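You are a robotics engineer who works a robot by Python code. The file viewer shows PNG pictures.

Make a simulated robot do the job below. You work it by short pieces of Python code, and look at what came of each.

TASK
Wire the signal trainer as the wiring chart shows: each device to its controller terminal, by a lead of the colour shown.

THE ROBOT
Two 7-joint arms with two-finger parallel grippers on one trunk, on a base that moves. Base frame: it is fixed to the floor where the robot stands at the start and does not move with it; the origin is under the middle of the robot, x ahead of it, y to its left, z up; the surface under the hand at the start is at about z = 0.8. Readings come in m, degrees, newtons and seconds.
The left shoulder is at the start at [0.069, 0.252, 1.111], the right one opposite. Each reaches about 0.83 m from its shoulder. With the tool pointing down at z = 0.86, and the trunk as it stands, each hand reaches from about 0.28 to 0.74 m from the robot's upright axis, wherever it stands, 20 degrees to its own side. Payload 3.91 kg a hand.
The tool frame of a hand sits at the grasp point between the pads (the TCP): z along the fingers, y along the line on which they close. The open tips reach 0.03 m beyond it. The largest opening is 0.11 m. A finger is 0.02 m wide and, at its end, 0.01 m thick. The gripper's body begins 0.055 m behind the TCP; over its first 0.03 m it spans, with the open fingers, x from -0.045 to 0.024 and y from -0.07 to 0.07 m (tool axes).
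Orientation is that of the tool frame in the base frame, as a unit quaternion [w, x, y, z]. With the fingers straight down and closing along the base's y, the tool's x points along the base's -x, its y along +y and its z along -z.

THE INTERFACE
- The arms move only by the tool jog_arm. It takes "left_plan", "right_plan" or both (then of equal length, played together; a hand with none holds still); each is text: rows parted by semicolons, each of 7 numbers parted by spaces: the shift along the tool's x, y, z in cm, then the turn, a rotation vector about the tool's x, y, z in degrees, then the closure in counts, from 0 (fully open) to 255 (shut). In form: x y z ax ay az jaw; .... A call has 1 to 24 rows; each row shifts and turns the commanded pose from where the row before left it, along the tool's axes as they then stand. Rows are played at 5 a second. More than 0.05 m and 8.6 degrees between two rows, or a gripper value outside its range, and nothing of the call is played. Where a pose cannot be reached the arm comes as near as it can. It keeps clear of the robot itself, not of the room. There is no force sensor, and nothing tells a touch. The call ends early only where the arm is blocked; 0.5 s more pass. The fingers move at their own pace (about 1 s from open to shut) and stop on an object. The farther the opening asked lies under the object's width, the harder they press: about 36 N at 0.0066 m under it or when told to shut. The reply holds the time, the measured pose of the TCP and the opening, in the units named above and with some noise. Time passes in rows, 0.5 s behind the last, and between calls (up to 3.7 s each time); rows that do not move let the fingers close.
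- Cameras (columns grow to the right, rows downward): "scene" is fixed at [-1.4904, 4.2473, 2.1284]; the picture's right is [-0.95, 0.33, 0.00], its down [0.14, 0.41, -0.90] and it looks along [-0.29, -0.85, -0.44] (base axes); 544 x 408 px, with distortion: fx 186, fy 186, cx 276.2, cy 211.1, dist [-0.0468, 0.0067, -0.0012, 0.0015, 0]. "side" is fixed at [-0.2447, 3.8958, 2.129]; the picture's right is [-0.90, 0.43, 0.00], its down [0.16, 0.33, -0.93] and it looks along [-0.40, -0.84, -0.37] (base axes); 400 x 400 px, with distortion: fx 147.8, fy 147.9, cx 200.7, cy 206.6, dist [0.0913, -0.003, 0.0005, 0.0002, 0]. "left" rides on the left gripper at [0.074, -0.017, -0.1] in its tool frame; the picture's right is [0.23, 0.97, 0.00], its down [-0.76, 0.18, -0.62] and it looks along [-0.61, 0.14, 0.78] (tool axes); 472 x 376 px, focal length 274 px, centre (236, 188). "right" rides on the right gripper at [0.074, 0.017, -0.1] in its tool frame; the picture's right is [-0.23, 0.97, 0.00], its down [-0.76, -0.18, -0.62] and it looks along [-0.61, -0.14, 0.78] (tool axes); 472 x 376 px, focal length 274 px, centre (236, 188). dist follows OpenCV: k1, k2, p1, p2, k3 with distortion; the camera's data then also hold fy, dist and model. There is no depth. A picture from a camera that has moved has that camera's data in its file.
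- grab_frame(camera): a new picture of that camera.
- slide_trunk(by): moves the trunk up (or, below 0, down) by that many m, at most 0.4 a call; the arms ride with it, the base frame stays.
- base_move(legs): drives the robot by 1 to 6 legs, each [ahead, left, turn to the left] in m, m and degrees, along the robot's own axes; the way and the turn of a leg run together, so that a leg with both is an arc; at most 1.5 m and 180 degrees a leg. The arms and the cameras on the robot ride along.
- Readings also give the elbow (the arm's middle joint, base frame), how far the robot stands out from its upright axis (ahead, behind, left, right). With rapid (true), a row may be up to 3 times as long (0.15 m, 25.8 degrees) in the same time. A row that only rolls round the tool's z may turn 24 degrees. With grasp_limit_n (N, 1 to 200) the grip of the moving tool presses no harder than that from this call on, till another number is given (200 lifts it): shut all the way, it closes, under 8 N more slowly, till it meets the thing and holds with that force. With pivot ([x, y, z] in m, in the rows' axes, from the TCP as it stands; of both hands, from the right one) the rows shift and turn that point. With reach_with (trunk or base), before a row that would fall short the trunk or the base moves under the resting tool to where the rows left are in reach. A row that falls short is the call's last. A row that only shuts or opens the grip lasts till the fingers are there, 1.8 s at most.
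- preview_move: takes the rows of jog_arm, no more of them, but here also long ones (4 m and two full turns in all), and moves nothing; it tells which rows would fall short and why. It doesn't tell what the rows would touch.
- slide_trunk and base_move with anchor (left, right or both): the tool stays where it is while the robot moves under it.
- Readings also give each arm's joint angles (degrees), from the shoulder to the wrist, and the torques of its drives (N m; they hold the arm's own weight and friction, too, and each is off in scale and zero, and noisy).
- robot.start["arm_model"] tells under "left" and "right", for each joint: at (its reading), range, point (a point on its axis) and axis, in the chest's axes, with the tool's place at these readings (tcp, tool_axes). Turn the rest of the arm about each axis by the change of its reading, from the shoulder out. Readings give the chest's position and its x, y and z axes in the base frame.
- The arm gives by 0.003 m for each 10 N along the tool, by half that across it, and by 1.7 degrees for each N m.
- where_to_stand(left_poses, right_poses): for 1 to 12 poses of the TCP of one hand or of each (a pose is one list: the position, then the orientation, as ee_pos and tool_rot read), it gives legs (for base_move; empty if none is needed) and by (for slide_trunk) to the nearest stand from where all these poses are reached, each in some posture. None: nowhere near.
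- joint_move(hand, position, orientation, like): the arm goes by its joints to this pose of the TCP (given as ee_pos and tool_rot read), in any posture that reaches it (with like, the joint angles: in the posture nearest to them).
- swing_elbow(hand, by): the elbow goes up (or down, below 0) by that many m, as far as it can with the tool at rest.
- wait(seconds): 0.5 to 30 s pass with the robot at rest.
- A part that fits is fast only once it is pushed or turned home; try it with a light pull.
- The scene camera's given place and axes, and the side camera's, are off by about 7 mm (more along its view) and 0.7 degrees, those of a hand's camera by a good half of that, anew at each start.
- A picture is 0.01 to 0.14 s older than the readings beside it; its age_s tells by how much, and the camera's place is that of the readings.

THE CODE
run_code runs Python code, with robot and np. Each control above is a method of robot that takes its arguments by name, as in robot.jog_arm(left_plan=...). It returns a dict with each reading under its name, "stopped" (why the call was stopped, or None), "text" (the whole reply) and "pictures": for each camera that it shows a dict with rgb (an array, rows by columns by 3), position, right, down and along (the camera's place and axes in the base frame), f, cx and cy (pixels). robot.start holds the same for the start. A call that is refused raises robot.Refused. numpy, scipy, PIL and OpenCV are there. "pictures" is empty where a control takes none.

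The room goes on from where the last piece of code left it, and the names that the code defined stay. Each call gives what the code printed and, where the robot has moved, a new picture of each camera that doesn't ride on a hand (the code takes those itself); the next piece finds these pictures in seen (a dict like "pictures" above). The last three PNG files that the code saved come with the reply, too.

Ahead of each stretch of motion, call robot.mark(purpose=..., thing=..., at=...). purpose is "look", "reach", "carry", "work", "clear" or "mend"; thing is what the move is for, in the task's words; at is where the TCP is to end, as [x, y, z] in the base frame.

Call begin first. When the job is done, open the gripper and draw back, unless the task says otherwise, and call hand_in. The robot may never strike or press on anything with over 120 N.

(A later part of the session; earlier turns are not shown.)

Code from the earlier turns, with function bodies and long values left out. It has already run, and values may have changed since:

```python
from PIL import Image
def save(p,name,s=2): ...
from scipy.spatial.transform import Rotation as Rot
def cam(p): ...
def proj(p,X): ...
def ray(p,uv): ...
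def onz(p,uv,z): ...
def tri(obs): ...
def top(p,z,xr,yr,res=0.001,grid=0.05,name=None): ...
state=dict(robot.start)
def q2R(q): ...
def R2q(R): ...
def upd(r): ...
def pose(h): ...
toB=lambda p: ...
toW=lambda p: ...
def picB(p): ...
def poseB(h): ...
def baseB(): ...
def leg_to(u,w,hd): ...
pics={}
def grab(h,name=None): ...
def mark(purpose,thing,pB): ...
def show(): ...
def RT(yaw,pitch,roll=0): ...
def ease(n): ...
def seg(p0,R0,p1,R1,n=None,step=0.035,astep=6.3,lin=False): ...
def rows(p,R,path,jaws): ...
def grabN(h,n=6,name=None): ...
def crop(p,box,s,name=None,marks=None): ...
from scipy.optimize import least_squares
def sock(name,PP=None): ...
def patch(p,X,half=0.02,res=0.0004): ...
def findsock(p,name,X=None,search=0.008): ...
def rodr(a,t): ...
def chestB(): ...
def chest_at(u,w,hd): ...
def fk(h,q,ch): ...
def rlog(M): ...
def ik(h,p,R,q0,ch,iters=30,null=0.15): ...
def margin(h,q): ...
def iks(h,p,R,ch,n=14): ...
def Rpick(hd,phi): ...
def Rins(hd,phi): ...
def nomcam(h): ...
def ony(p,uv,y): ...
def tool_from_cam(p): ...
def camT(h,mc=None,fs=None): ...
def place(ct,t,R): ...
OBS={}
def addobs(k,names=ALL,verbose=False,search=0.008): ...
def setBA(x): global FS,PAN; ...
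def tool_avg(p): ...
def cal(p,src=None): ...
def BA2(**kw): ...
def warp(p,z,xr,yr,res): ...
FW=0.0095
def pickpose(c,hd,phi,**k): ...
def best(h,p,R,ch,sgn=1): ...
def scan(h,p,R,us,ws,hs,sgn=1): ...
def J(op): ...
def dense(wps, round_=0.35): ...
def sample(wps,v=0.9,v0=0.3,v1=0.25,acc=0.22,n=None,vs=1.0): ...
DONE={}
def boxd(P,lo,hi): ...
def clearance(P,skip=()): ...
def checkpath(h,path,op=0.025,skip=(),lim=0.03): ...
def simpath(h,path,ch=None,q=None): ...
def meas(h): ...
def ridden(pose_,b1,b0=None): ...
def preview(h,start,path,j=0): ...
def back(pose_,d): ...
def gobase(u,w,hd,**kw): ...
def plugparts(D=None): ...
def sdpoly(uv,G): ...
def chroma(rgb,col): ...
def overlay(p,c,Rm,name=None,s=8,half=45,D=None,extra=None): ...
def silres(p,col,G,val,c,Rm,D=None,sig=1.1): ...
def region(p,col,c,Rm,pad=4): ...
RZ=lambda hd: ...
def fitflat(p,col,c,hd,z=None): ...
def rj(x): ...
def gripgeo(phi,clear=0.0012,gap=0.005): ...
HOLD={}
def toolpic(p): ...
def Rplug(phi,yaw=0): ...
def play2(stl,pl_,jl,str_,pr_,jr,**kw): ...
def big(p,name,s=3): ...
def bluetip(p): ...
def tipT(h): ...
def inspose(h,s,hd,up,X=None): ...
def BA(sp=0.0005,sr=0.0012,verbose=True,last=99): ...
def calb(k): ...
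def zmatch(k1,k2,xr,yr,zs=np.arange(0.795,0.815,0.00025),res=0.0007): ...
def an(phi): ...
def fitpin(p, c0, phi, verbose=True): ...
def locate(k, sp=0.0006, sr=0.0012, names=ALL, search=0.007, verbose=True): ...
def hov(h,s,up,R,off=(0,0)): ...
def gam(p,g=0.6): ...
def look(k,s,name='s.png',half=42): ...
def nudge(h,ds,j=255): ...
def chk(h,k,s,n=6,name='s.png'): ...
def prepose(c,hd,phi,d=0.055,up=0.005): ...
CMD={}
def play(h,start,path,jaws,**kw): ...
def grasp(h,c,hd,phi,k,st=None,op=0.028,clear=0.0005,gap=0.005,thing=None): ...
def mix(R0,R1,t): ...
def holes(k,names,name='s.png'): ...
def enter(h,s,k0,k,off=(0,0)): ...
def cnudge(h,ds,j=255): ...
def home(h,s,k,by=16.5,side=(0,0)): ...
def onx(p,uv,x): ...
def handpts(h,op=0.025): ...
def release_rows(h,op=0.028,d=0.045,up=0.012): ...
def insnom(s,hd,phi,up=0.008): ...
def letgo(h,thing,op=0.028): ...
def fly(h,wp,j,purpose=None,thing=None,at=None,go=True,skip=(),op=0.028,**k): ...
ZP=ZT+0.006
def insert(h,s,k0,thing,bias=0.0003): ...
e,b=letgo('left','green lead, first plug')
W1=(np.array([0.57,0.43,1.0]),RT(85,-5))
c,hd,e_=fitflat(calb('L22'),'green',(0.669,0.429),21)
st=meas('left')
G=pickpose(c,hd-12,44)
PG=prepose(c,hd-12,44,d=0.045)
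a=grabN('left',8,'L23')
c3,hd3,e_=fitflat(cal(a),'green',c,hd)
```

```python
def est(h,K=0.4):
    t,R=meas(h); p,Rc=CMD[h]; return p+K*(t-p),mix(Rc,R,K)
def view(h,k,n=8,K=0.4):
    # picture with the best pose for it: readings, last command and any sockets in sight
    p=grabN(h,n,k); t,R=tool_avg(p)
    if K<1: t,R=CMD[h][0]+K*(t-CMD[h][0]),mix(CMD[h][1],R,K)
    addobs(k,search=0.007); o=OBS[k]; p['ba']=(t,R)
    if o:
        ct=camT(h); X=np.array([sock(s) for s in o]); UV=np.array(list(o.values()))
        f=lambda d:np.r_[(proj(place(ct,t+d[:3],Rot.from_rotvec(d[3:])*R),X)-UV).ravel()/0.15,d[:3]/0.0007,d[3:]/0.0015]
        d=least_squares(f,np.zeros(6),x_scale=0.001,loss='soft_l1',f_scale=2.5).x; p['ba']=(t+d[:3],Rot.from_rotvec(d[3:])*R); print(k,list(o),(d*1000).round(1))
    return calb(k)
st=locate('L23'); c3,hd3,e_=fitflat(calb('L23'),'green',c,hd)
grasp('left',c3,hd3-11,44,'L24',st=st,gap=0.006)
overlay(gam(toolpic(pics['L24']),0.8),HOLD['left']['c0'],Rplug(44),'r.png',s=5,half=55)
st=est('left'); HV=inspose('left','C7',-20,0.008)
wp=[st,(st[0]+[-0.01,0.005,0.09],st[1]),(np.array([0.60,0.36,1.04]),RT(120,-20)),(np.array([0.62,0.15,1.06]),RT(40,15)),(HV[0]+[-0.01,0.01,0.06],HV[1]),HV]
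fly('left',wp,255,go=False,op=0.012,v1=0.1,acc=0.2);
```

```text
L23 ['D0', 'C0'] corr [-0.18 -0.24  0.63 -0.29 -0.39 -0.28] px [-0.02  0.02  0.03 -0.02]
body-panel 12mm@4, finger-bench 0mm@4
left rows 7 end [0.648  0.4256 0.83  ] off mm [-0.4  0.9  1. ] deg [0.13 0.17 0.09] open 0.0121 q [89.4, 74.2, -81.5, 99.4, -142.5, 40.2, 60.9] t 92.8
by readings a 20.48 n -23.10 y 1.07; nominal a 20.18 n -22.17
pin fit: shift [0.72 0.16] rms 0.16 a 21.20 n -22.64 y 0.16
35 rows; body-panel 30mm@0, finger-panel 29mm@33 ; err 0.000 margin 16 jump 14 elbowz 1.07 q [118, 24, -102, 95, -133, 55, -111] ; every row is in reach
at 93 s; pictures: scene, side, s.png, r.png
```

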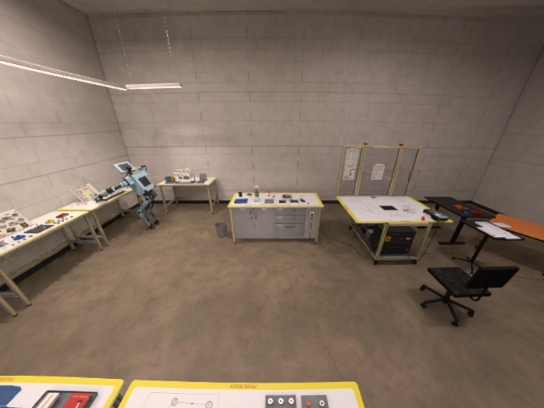

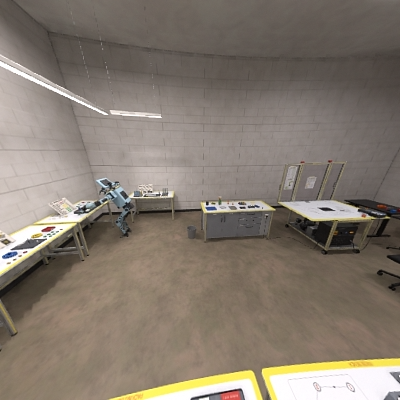

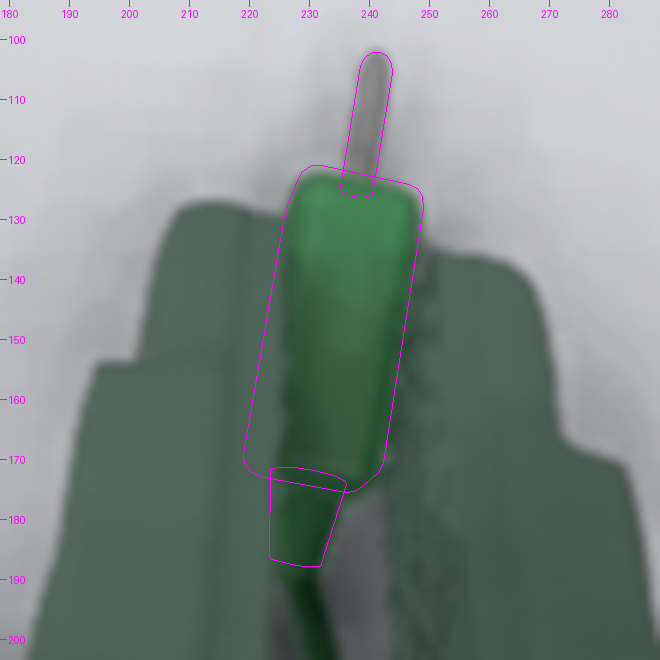

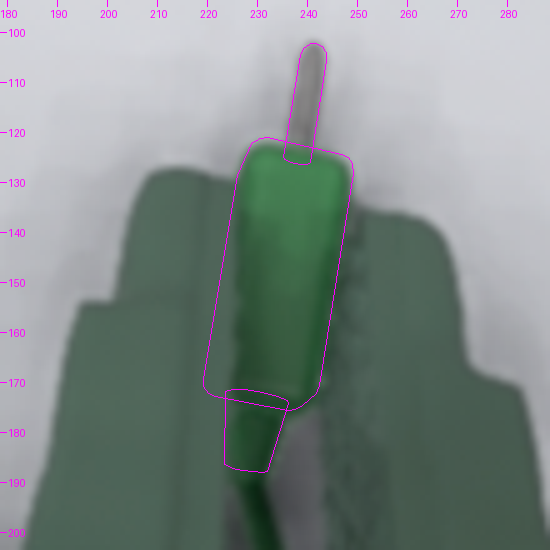

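```python
fly('left',wp,255,'carry','green lead to OUT 2',op=0.012,v1=0.1,acc=0.2)
t,R,e=chk('left','L25','C7',8); big(pics['L25'],'l.png',2); big(grabN('right',3,'R25'),'r.png',3)
```

```text
35 rows; body-panel 30mm@0, finger-panel 29mm@33 ; err 0.000 margin 16 jump 14 elbowz 1.07 q [118, 24, -102, 95, -133, 55, -111] ; every row is in reach
left rows 35 end [ 0.6997 -0.0165  0.9073] off mm [-0.7  2.2  0.1] deg [-0.23  0.01 -0.31] open 0.0121 q [114.2, 25.5, -94.0, 96.5, -134.0, 59.4, -116.1] t 100.8
L25 ['C5', 'C6', 'C7', 'C8', 'C9'] tip - hole mm [-1.34  0.69  8.68] axis [-0.0003 -0.0056 -1.    ]
at 101 s; pictures: scene, side, s.png, l.png, r.png
```

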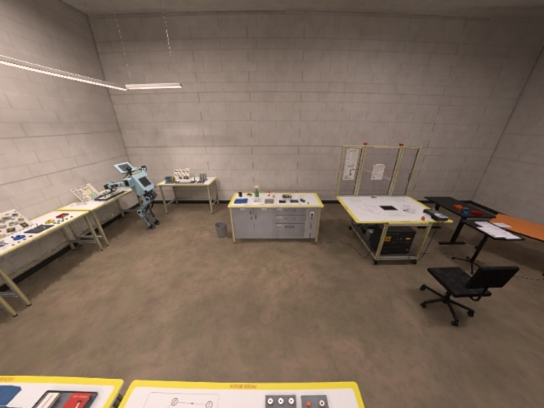

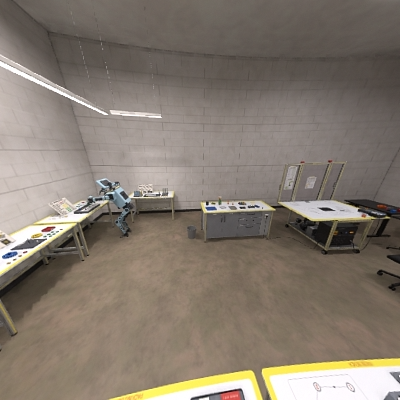

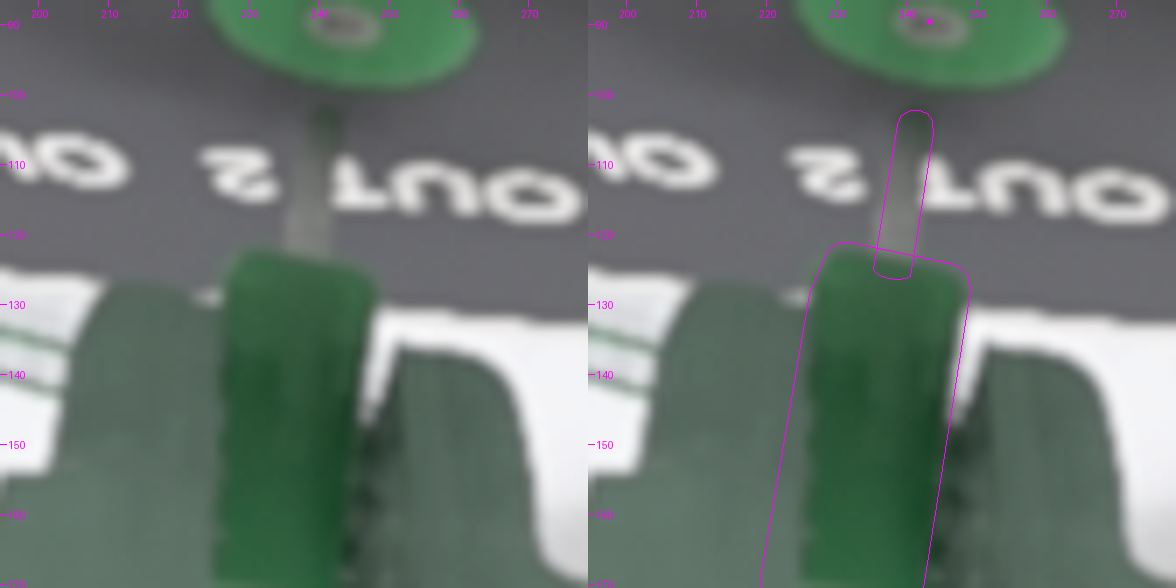

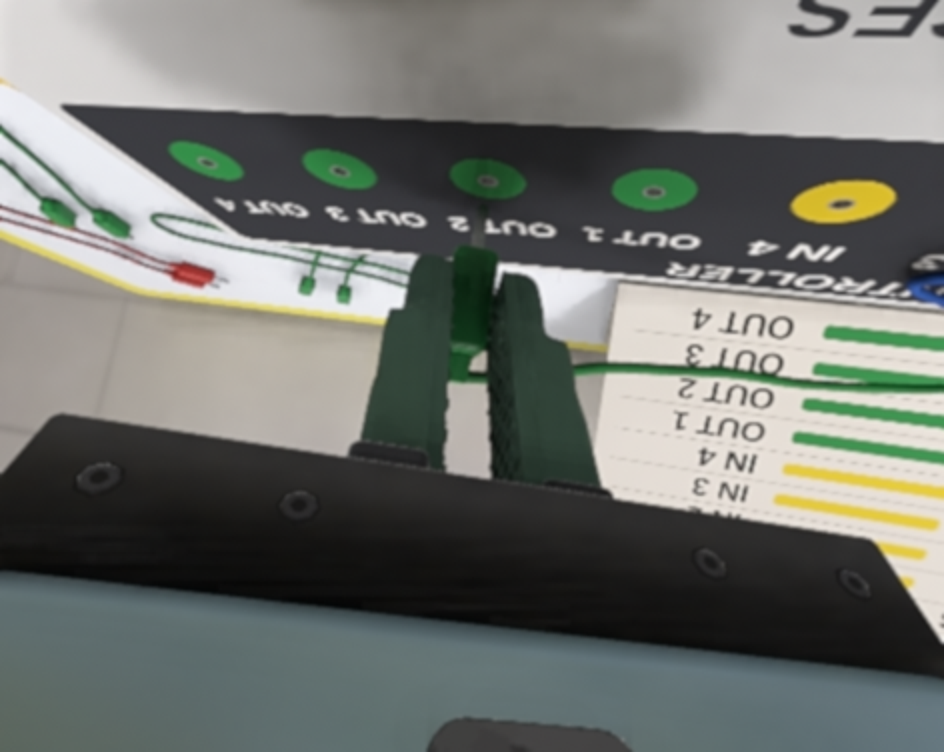

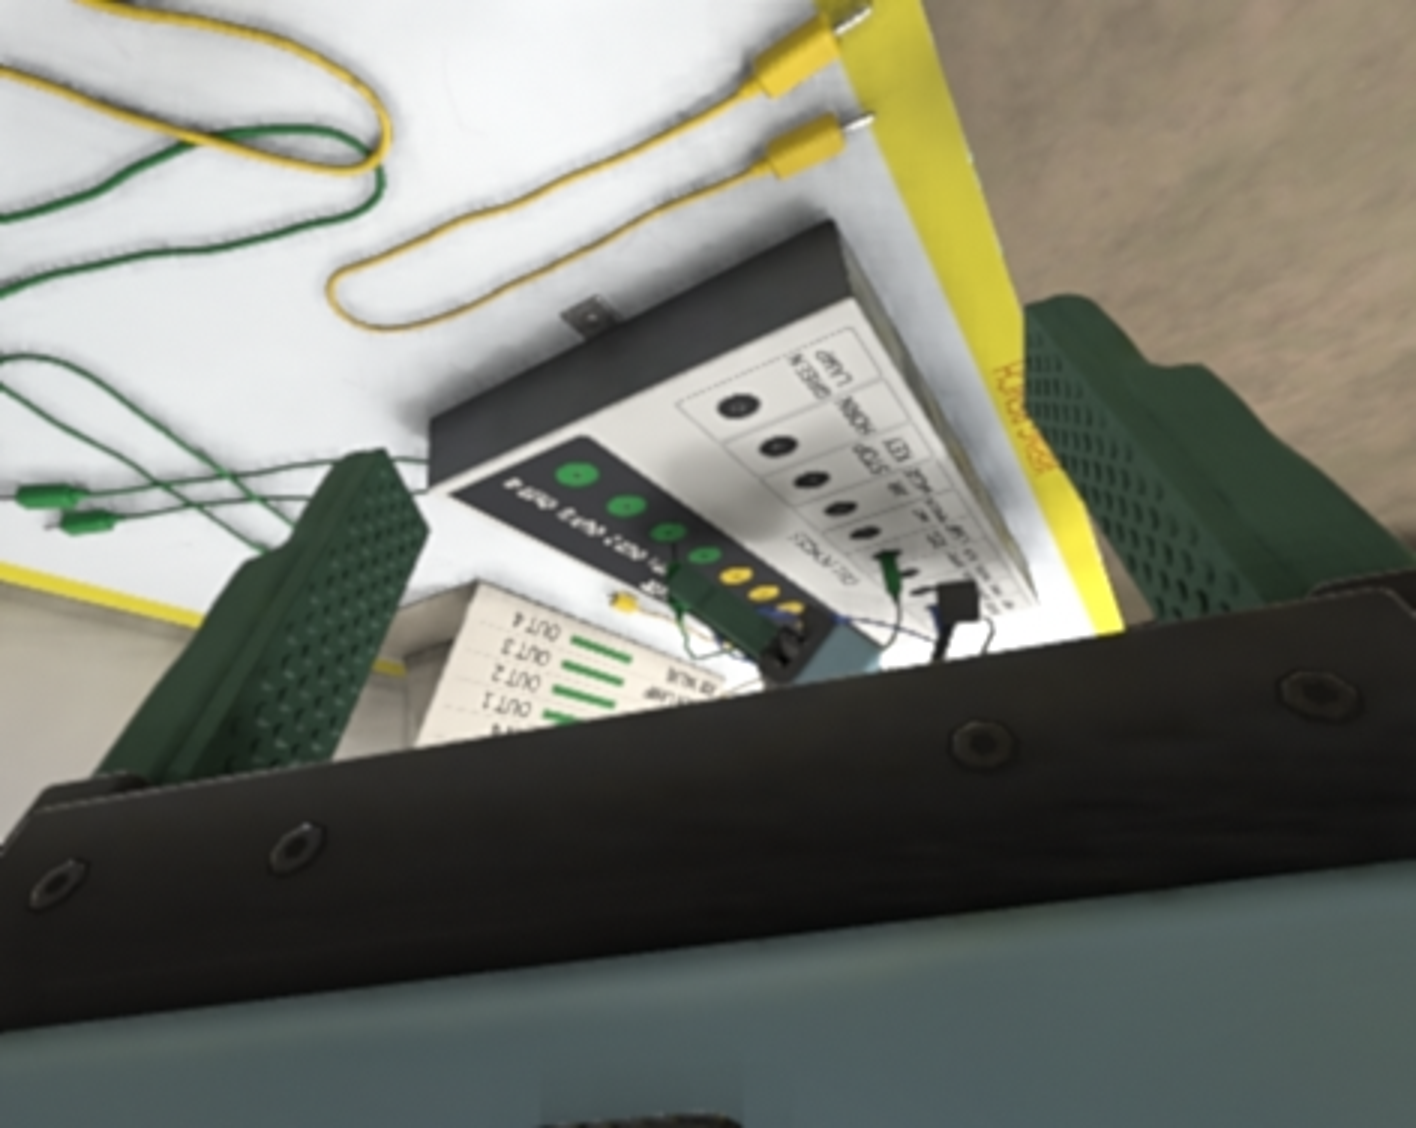

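```python
locate('R25'); t,R=pics['L25']['ba']; H=handpts('left',0.012)
crop(gam(pics['R25']),(210,165,345,240),9,'r.png',marks=np.concatenate([proj(calb('R25'),t+R.apply(H[k])) for k in('cam',)]+[proj(calb('R25'),t+R.apply([camT('left')['position'],[0.024,-0.054,-0.055],[-0.045,-0.054,-0.055],[0.024,-0.054,-0.085]]))]))
insert('left','C7','L25','green lead into OUT 2')
```

```text
R25 ['D5', 'D6', 'D7', 'D8', 'D9', 'C9'] corr [ 0.45  0.22  0.11  0.09 -0.27 -0.68] px [-0.04  0.02 -0.08 -0.04  0.03  0.01 -0.03 -0.02  0.01  0.08  0.05 -0.03]
left rows 5 end [ 0.7014 -0.0183  0.8952] off mm [0.6 0.1 1. ] deg [ 0.04 -0.33  0.07] open 0.0121 q [112.9, 25.1, -94.5, 95.4, -135.8, 58.3, -115.6] t 102.1
L25a ['C5', 'C6', 'C8', 'C9'] tip - hole mm [ 1.27 -0.03 -3.75] axis [ 0.0055 -0.0052 -1.    ]
left rows 4 end [ 0.7011 -0.0185  0.8842] off mm [ 0.4 -0.1 10. ] deg [ 0.03 -1.19  0.11] open 0.012 q [111.5, 24.8, -95.0, 95.1, -138.4, 57.6, -114.5] t 103.2
L25b ['C5', 'C6', 'C8', 'C9'] tip - hole mm [  1.27  -0.11 -14.07] axis [ 0.0204 -0.0055 -0.9998]
at 103 s; pictures: scene, side, r.png, l.png, s.png
```

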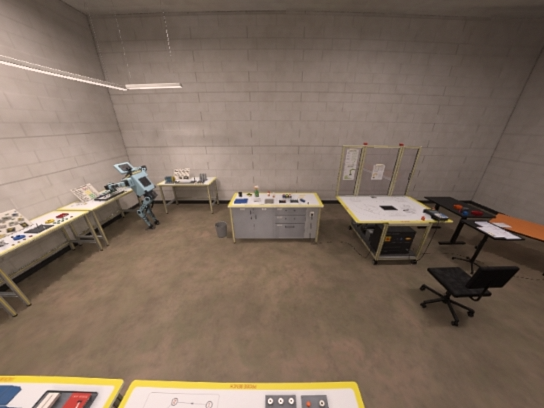

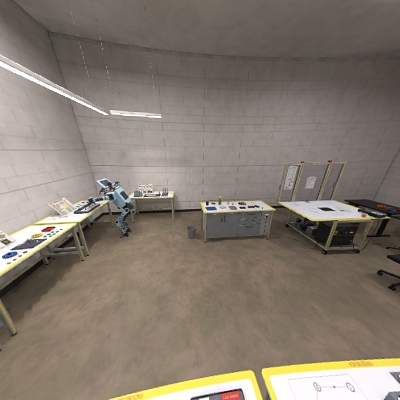

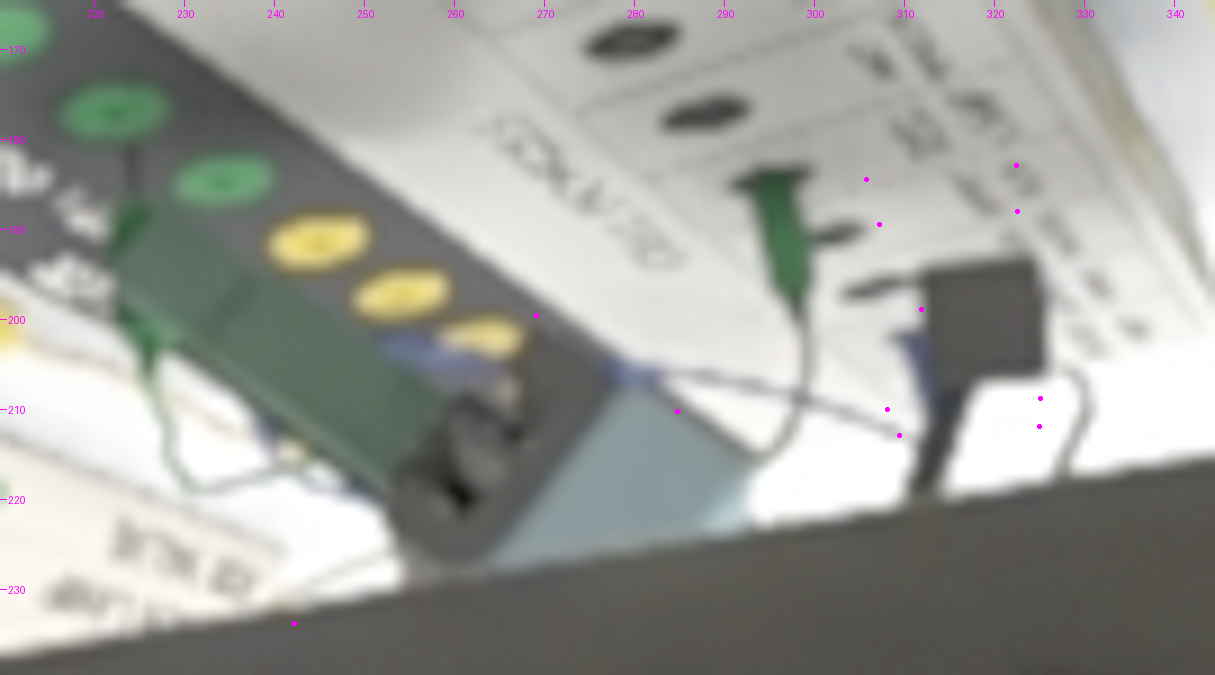

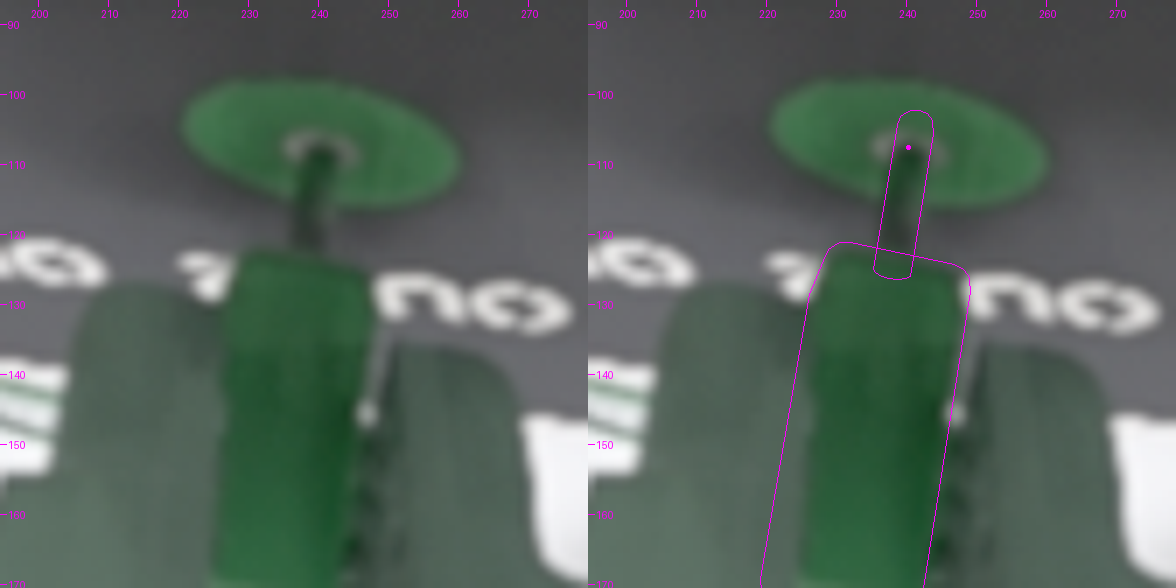

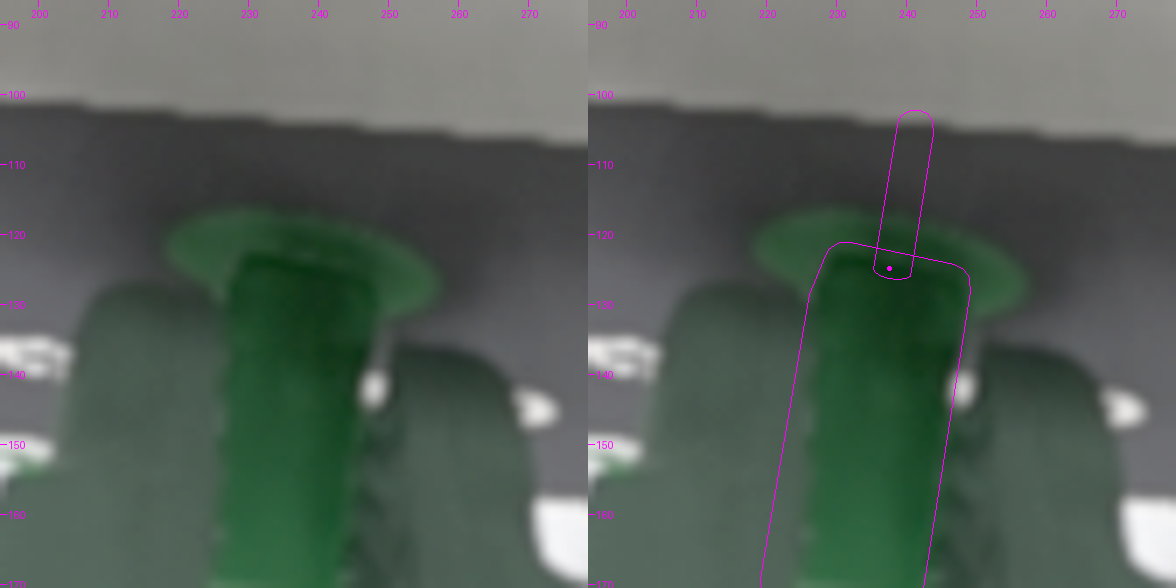

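```python
DONE['C7']='green'
def handpts(h,op=0.025):
    pts={}
    pts['finger']=[(x,y*(op/2+t),z) for x in(-FW,FW) for y in(-1,1) for z,t in((0.03,0),(0.03,0.004),(0.015,0.011),(-0.02,0.018),(-0.055,0.02))]
    pts['body']=[(x if abs(y)<0.045 else max(x,-0.033),y,z) for x in(-0.045,-0.01,0.024) for y in np.linspace(-0.056,0.056,8) for z in(-0.055,-0.07,-0.085)]
    pts['wrist']=[(0.05*np.cos(a),0.056*np.sin(a),z) for a in np.linspace(0,6.28,10) for z in(-0.12,-0.16,-0.2,-0.23)]
    c=camT(h); pts['cam']=[c['position']+a*0.012*c['right']+b*0.012*c['down']+d*c['along'] for a in(-1,1) for b in(-1,1) for d in(0.002,-0.022)]
    return {k:np.array(v) for k,v in pts.items()}
def grasp(h,c,hd,phi,k,st=None,op=0.028,clear=0.0005,gap=0.006,name='r.png'):
    st=est(h) if st is None else st; G=pickpose(c,hd,phi,clear=clear,gap=gap); mid=back(G,0.02); mid=(mid[0]+[0,0,0.003],mid[1])
    path,_=sample([st,mid,G],v=0.5,v0=0.25,v1=0.07,acc=0.12); print(checkpath(h,path,op,lim=0.015))
    play(h,st,path+[G,G],[J(op)]*(len(path)+1)+[255])
    p=grabN(h,8,k); t,R=tool_avg(p); nom=gripgeo(phi,clear=clear,gap=gap)[0]; a,n=an(phi); c0=R.inv().apply(np.array(c)-t)
    print('by readings a %.2f n %.2f y %.2f; nominal a %.2f n %.2f'%(c0@a*1e3,c0@n*1e3,c0[1]*1e3,nom@a*1e3,nom@n*1e3))
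    HOLD[h]=dict(phi=phi,a=a,n=n,c0=a*(0.5*(c0+nom)@a)+n*(nom@n+0.00025))
    HOLD[h]['c0']=fitpin(p,HOLD[h]['c0'],phi); overlay(gam(toolpic(p),0.8),HOLD[h]['c0'],Rplug(phi),name,s=5,half=55)
    assert 0.0108<state[h+'_opening']<0.0128
def insert(h,s,k0,thing,bias=0.0):
    t,R=pics[k0]['ba']; off=-R.apply(HOLD[h]['n'])[:2]*bias
    mark('work',thing,hov(h,s,-0.014,R)[0])
    e=enter(h,s,k0,k0+'a',off)
    if e[2]<-2.3:
        e=home(h,s,k0+'b',20); along=-(e[:2]@R.apply(HOLD[h]['n'])[:2]); print('seat depth %.2f (home is about 13.4)'%(-e[2]-0.45*along))
        Image.fromarray(np.hstack([np.array(Image.open('l.png'))[:,:588],np.array(Image.open('s.png'))[:,:588]])).save('s.png'); import os; os.remove('l.png'); return e
    print('NOT ENTERED')
def test(bb,h,poses,sgn=1):
    ch=chest_at(*bb); print(bb)
    for nm,P in poses:
        r_=best(h,*P,ch,sgn); print('   ',nm,None if r_ is None else (int(r_[0]),r_[1].round().astype(int).tolist()),checkpath(h,[P],0.028))
ps=[('near',pickpose([0.836,0.14,ZP],-98,46)),('near pre',prepose([0.836,0.14,ZP],-98,46,0.04,0.02)),('far',pickpose([0.8715,0.142,ZP],-88,46)),('far pre',prepose([0.8715,0.142,ZP],-88,46,0.04,0.02)),('C5 0',insnom('C5',0,46,-0.014)),('C5 10',insnom('C5',10,46,-0.014))]
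for bb in([0.2,-0.06,0],[0.22,-0.1,0],[0.2,-0.06,10]): test(bb,'left',ps)
```

```text
[0.2, -0.06, 0]
    near (31, [103, 31, -83, 47, -54, 77, -93]) finger-bench 1mm@0, finger-panel 18mm@0, body-panel 2mm@0
    near pre (32, [107, 34, -84, 47, -52, 82, -91]) finger-panel 30mm@0
    far (25, [103, 29, -82, 41, -55, 73, -88]) finger-bench 1mm@0, body-panel 23mm@0, body-chart 29mm@0
    far pre (28, [107, 33, -82, 44, -54, 77, -85]) 
    C5 0 (15, [120, 35, -111, 129, -148, 82, -75]) finger-panel 5mm@0, body-plugs 18mm@0
    C5 10 (18, [125, 28, -116, 126, -142, 87, -62]) finger-panel 5mm@0, body-plugs 13mm@0
[0.22, -0.1, 0]
    near (37, [102, 38, -83, 53, -53, 77, -94]) finger-bench 1mm@0, finger-panel 18mm@0, body-panel 2mm@0
    near pre (34, [110, 41, -91, 52, -46, 81, -94]) finger-panel 30mm@0
    far (32, [102, 36, -82, 48, -54, 73, -88]) finger-bench 1mm@0, body-panel 23mm@0, body-chart 29mm@0
    far pre (34, [106, 40, -82, 49, -53, 77, -86]) 
    C5 0 (8, [116, 45, -108, 135, -152, 83, -79]) finger-panel 5mm@0, body-plugs 18mm@0
    C5 10 (11, [123, 37, -115, 133, -147, 89, -65]) finger-panel 5mm@0, body-plugs 13mm@0
[0.2, -0.06, 10]
    near None finger-bench 1mm@0, finger-panel 18mm@0, body-panel 2mm@0
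    near pre None finger-panel 30mm@0
    far None finger-bench 1mm@0, body-panel 23mm@0, body-chart 29mm@0
    far pre None 
    C5 0 (18, [123, 22, -112, 119, -145, 75, -77]) finger-panel 5mm@0, body-plugs 18mm@0
    C5 10 (24, [126, 16, -115, 117, -140, 80, -66]) finger-panel 5mm@0, body-plugs 13mm@0
at 103 s; pictures: none, as the robot has not moved
```

```python
e,b=letgo('left','green lead, second plug')
PG=prepose([0.836,0.14,ZP],-102,47,0.04,0.02); W1=(np.array([PG[0][0]-0.134,0.19,1.03]),PG[1])
fly('left',[e,b,(np.array([0.66,0.05,1.03]),mix(b[1],W1[1],0.35)),W1],J(0.028),'reach','yellow lead, first plug',pickpose([0.836,0.14,ZP],-102,47)[0],v0=0.2)
p=view('left','L26',4); big(p,'l.png',2)
gobase(0.2,-0.06,0)
p=view('left','L27',6,K=1); big(p,'r.png',2); top(p,ZP,(0.7,1.0),(0.0,0.4),res=0.0005,grid=0.02,name='s.png')
```

```text
left rows 2 end [ 0.7016 -0.0187  0.8844] off mm [ 0.8 -0.3  0.6] deg [-0.    0.22  0.07] open 0.0279 q [111.9, 24.7, -94.8, 94.6, -136.3, 57.7, -115.5] t 104.0
20 rows; finger-plugs 10mm@0 ; err 0.000 margin 18 jump 8 elbowz 1.07 q [122, 32, -82, 43, -52, 97, -85] ; every row is in reach
left rows 20 end [0.7111 0.1889 1.0298] off mm [-0.4 -1.1 -0.2] deg [0.13 0.48 0.22] open 0.0279 q [117.9, 30.6, -68.9, 42.5, -62.2, 101.0, -82.4] t 108.3
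L26 ['D5', 'D6', 'D7', 'C5', 'C6'] [-0.2  0.4  0.2  0.2  1.1  1.4]
base [ 0.201 -0.063  0.1  ] stands [0.723, 0.3, 0.474, 0.619] t 110.0
L27 ['D1', 'D2', 'D3', 'D5', 'D6', 'D7', 'C3', 'C4', 'C5', 'C6'] [-0.7 -0.4 -0.6  0.5  0.3  0.5]
at 110 s; pictures: scene, side, l.png, r.png, s.png
```

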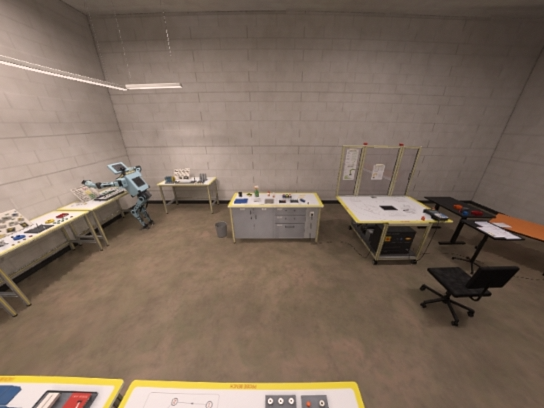

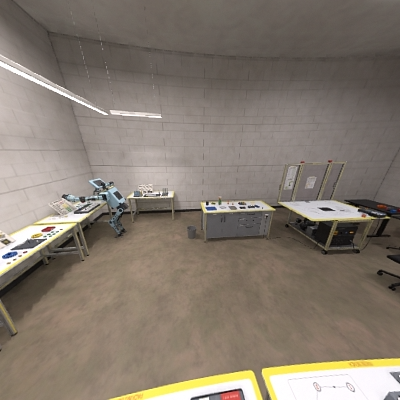

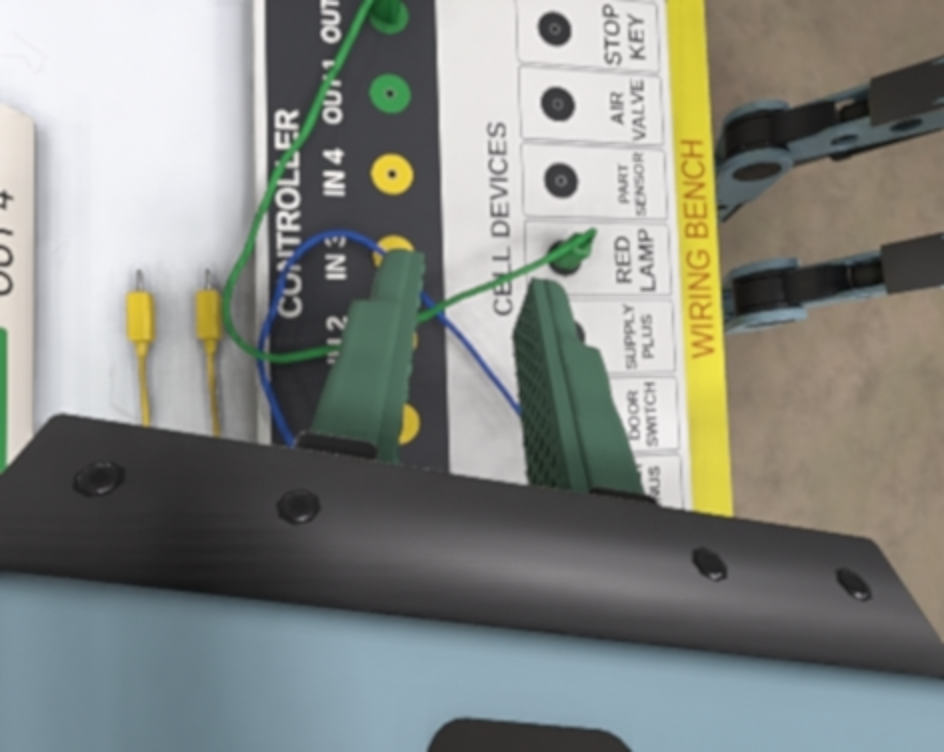

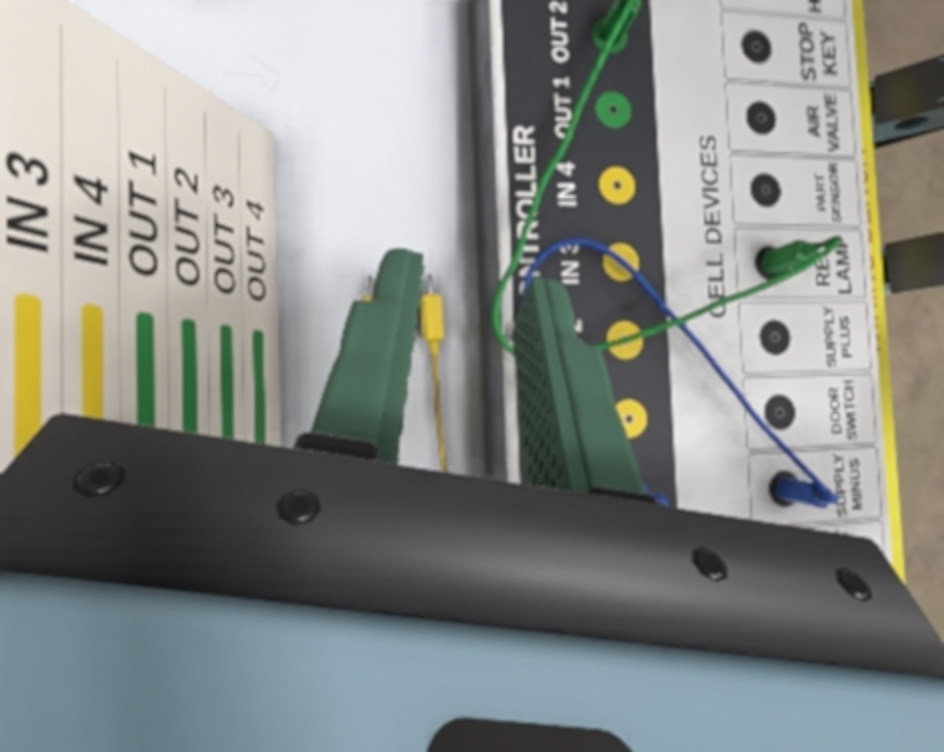

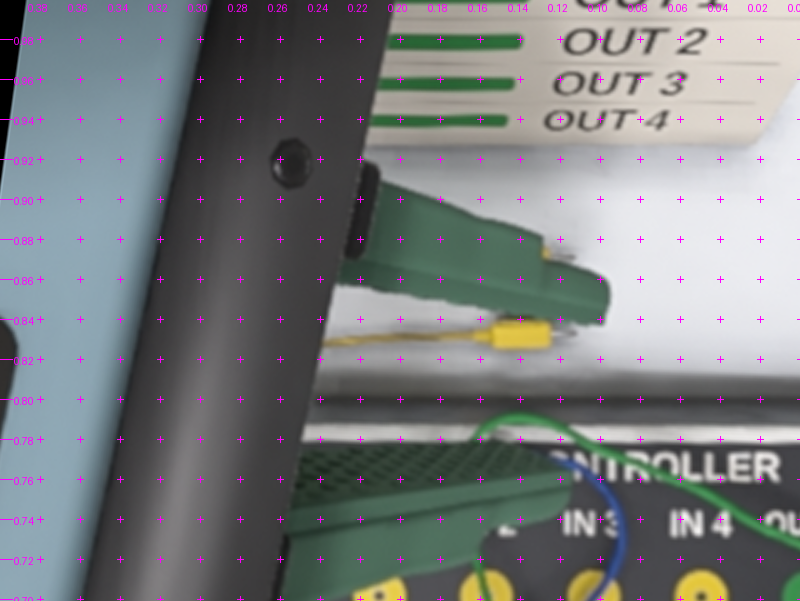

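```python
def curve3(k1,c1,k2,c2,s=2):
    p1,p2=calb(k1),calb(k2); c2=np.array(c2,float)/s-0.25; D=np.concatenate([np.linspace(a,b,25) for a,b in zip(c2,c2[1:])]); out=[]
    for uv in np.array(c1,float)/s-0.25:
        c,d=ray(p1,uv); zs=np.arange(0.80,1.0,0.001); X=c+np.outer((zs-c[2])/d[2],d); e=np.linalg.norm(proj(p2,X)[:,None]-D[None],axis=2).min(1); i=e.argmin(); out.append(np.r_[X[i],e[i],np.ptp(zs[e<e[i]+0.7])])
    return np.array(out).round(3)
print(curve3('L26',[(368,0),(330,80),(285,160),(250,240),(227,295),(232,335),(420,318),(500,283),(560,252),(592,232)],'L27',[(640,-20),(630,0),(590,90),(550,175),(515,260),(497,310),(503,345),(530,360),(600,348),(680,322),(760,287),(838,242)]))
print(curve3('L26',[(272,300),(300,248),(340,234),(380,246),(430,300),(480,360),(520,412)],'L27',[(520,320),(530,280),(548,252),(580,242),(620,260),(680,322),(760,410),(832,498)]))
for k in('L26','L27'): print(fitflat(calb(k),'yellow',(0.833,0.139),-88))
print(fitflat(calb('L26'),'yellow',(0.871,0.141),-90))
for dh,phi in[(-12,47),(-14,50),(-10,53),(-18,47)]: print(dh,phi,checkpath('left',[pickpose([0.833,0.139,ZP],-88+dh,phi)],0.026))
```

```text
[[ 0.733 -0.006  0.887  0.919  0.006]
 [ 0.753  0.034  0.882  0.742  0.006]
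 [ 0.775  0.077  0.883  0.352  0.004]
 [ 0.793  0.116  0.88   0.252  0.003]
 [ 0.804  0.143  0.879  0.287  0.003]
 [ 0.779  0.175  0.971  0.277  0.1  ]
 [ 0.712  0.158  0.898  0.217  0.006]
 [ 0.674  0.143  0.904  0.157  0.005]
 [ 0.644  0.128  0.906  0.179  0.005]
 [ 0.629  0.119  0.909  0.731  0.004]]
[[0.786 0.142 0.861 0.42  0.118]
 [0.772 0.114 0.86  0.155 0.075]
 [0.751 0.106 0.859 0.191 0.012]
 [0.73  0.107 0.843 0.113 0.012]
 [0.704 0.143 0.863 0.205 0.004]
 [0.679 0.177 0.871 0.407 0.004]
 [0.661 0.205 0.88  0.77  0.008]]
(array([0.8331, 0.14  , 0.8068]), np.float64(-88.67802881112246), np.float64(0.1005175504435788))
(array([0.8329, 0.1401, 0.8068]), np.float64(-88.07746319937401), np.float64(0.05338098603969147))
(array([0.8712, 0.1407, 0.8068]), np.float64(-88.33614249727452), np.float64(0.08924485721275736))
-12 47 finger-bench 1mm@0, finger-panel 17mm@0, body-panel 2mm@0
-14 50 finger-bench 1mm@0, finger-panel 18mm@0, body-panel 5mm@0
-10 53 finger-bench 1mm@0, finger-panel 16mm@0, body-panel 6mm@0
-18 47 finger-bench 1mm@0, finger-panel 20mm@0, body-panel 11mm@0
at 110 s; pictures: none, as the robot has not moved
```

```python
c=np.array([0.833,0.140,ZP]); st=pics['L27']['ba']; PG=prepose(c,-103,49,0.035,0.01)
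fly('left',[st,(PG[0]+[0.005,0.005,0.05],PG[1]),PG],J(0.026),'reach','yellow lead, first plug',pickpose(c,-103,49)[0],v=0.7,v1=0.15)
p=view('left','L28'); big(p,'l.png',2); c,hd,e_=fitflat(p,'yellow',c,-88); print(c,hd,e_); overlay(p,c,RZ(hd),'s.png',s=5,half=50)
```

```text
7 rows; finger-panel 27mm@5 ; err 0.000 margin 16 jump 3 elbowz 1.04 q [106, 31, -77, 44, -61, 87, -94] ; every row is in reach
left rows 7 end [0.8427 0.1797 0.8683] off mm [ 0.5 -0.1  1. ] deg [-0.33  0.12  0.29] open 0.0259 q [103.1, 30.4, -70.3, 43.8, -66.5, 89.1, -92.6] t 111.8
L28 ['C2', 'C3'] [ 0.2 -0.8  0.3  0.3  0.2  0.8]
[0.8331 0.1393 0.8068] -90.05550290411907 0.10925498117678382
at 112 s; pictures: scene, side, l.png, s.png
```

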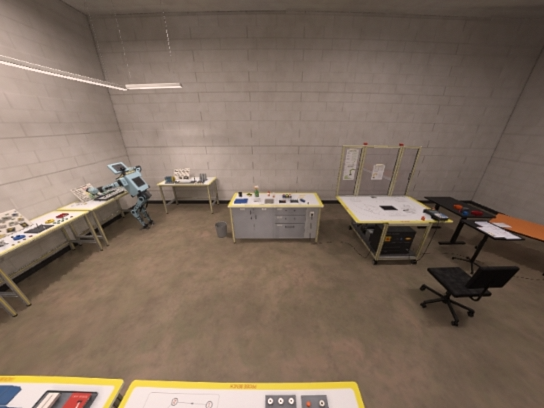

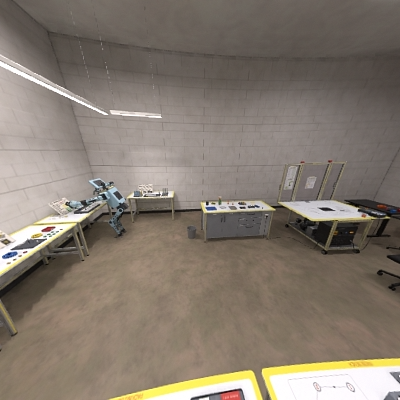

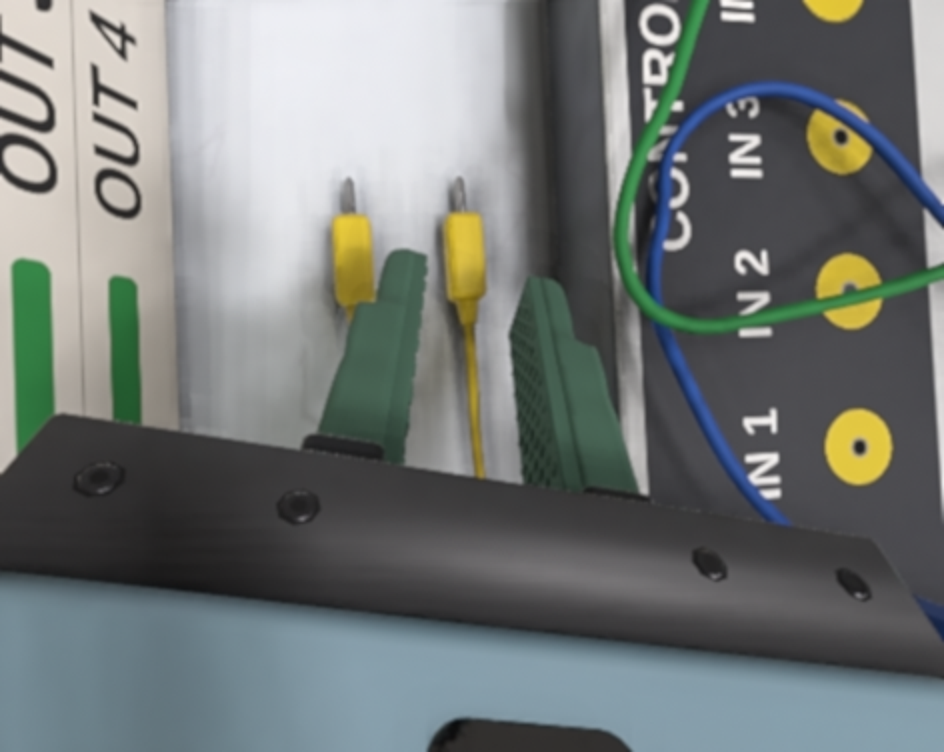

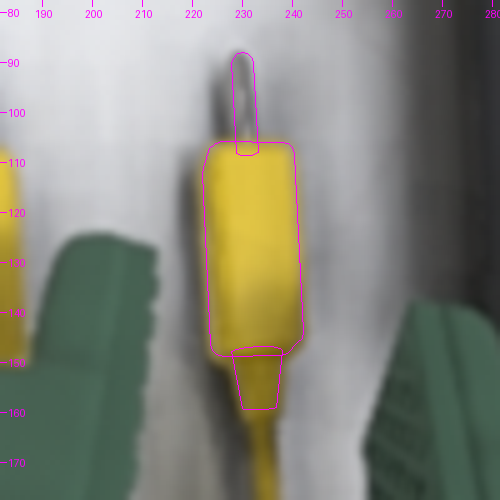

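```python
grasp('left',c,-103,49,'L29',st=pics['L28']['ba'],op=0.026)
st=est('left'); HV=inspose('left','C5',6,0.008)
wp=[st,(st[0]+[0.003,0.01,0.08],st[1]),(np.array([0.77,0.13,1.0]),mix(st[1],HV[1],0.55)),(HV[0]+[0.0,0.0,0.07],HV[1]),HV]
fly('left',wp,255,'carry','yellow lead to IN 4',op=0.012,v1=0.1,acc=0.2)
t,R,e=chk('left','L30','C5',8); big(pics['L30'],'l.png',2)
```

```text
finger-bench 1mm@4, body-panel 6mm@4
left rows 7 end [0.8379 0.1587 0.8309] off mm [0.6 1.1 0.7] deg [ 0.15  0.09 -0.22] open 0.0117 q [99.9, 28.6, -70.9, 44.2, -67.6, 85.4, -93.2] t 113.6
by readings a 20.08 n -24.05 y 0.23; nominal a 18.85 n -23.37
pin fit: shift [1.32 0.71] rms 0.39 a 20.79 n -23.12 y 0.71
21 rows; finger-panel 30mm@19 ; err 0.000 margin 13 jump 9 elbowz 1.02 q [125, 32, -112, 130, -145, 89, -68] ; every row is in reach
left rows 21 end [0.6972 0.0645 0.9051] off mm [-2.  -0.1 -1.7] deg [ 0.18  0.03 -0.  ] open 0.0116 q [116.3, 34.1, -103.1, 129.8, -148.9, 93.4, -74.3] t 118.2
L30 ['C3', 'C4', 'C5', 'C6'] tip - hole mm [-1.25  0.07  6.69] axis [-0.0003  0.0025 -1.    ]
at 118 s; pictures: scene, side, r.png, s.png, l.png
```

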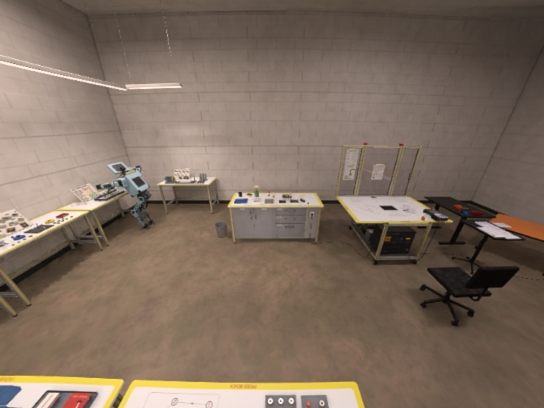

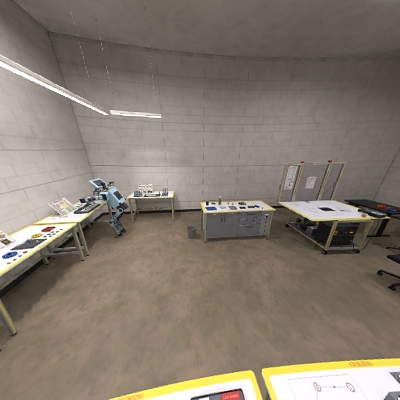

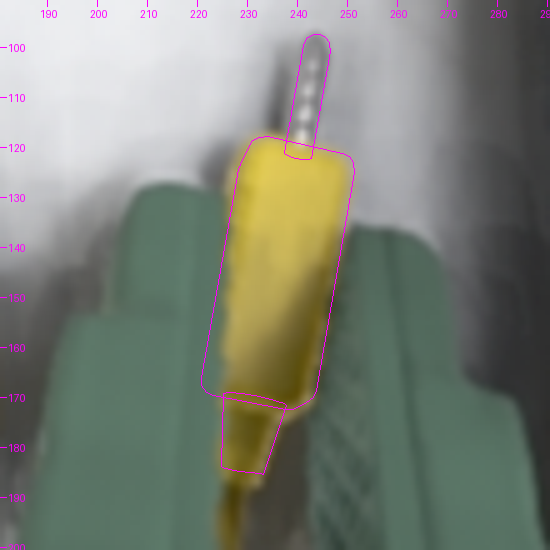

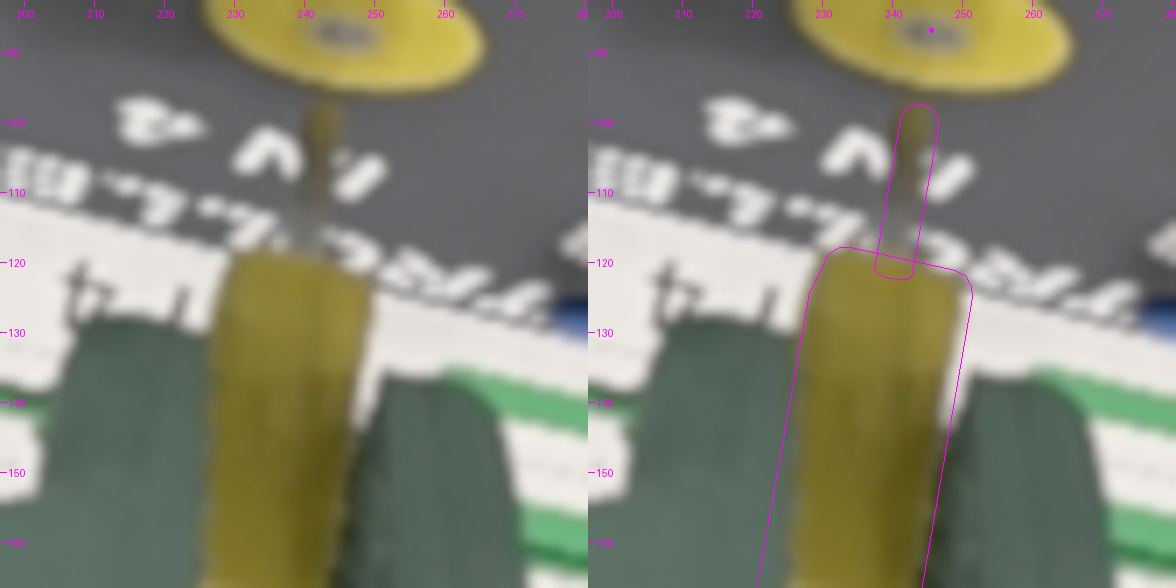

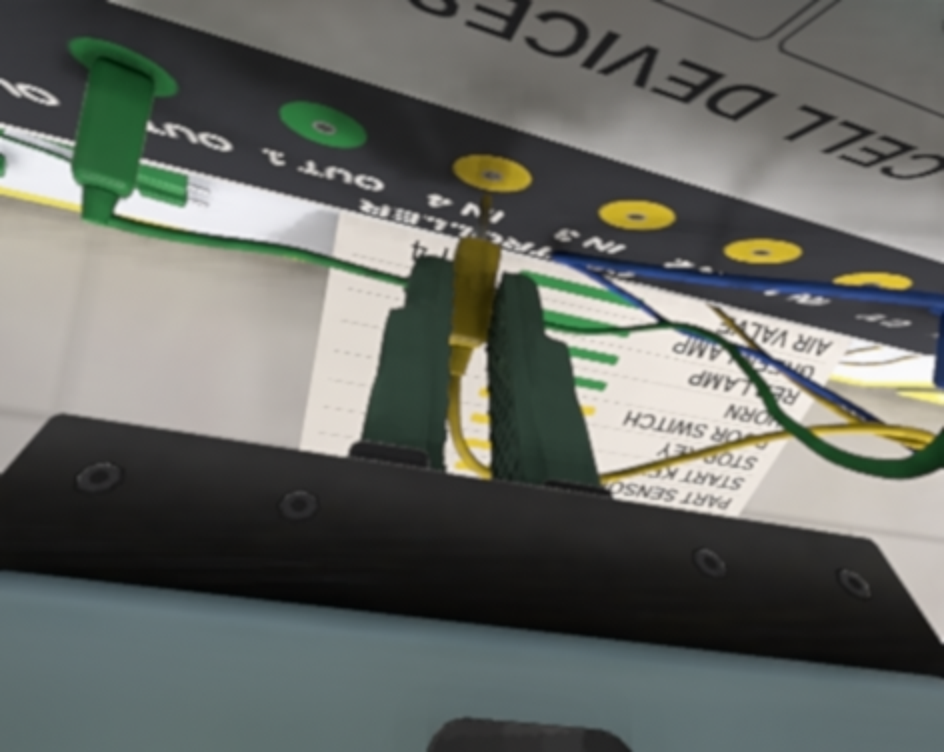

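```python
HOLD['left']['c0'][1]=0.0002
insert('left','C5','L30','yellow lead into IN 4')
```

```text
left rows 4 end [0.6996 0.0649 0.8955] off mm [ 0.4 -0.1  1.7] deg [ 0.06 -0.13  0.1 ] open 0.0116 q [115.3, 34.0, -104.0, 129.1, -150.4, 92.9, -73.9] t 119.3
L30a ['C3', 'C4', 'C5', 'C6'] tip - hole mm [-0.29  0.05 -3.02] axis [ 0.0019  0.0035 -1.    ]
left rows 4 end [0.6984 0.0651 0.8861] off mm [-0.8  0.1 12.3] deg [ 0.16 -1.23  0.34] open 0.0116 q [113.8, 33.6, -105.3, 128.5, -153.5, 92.9, -72.9] t 120.6
L30b ['C4', 'C6'] tip - hole mm [ -0.26   0.09 -13.43] axis [ 0.021   0.0048 -0.9998]
seat depth 13.54 (home is about 13.4)
at 121 s; pictures: scene, side, s.png
```

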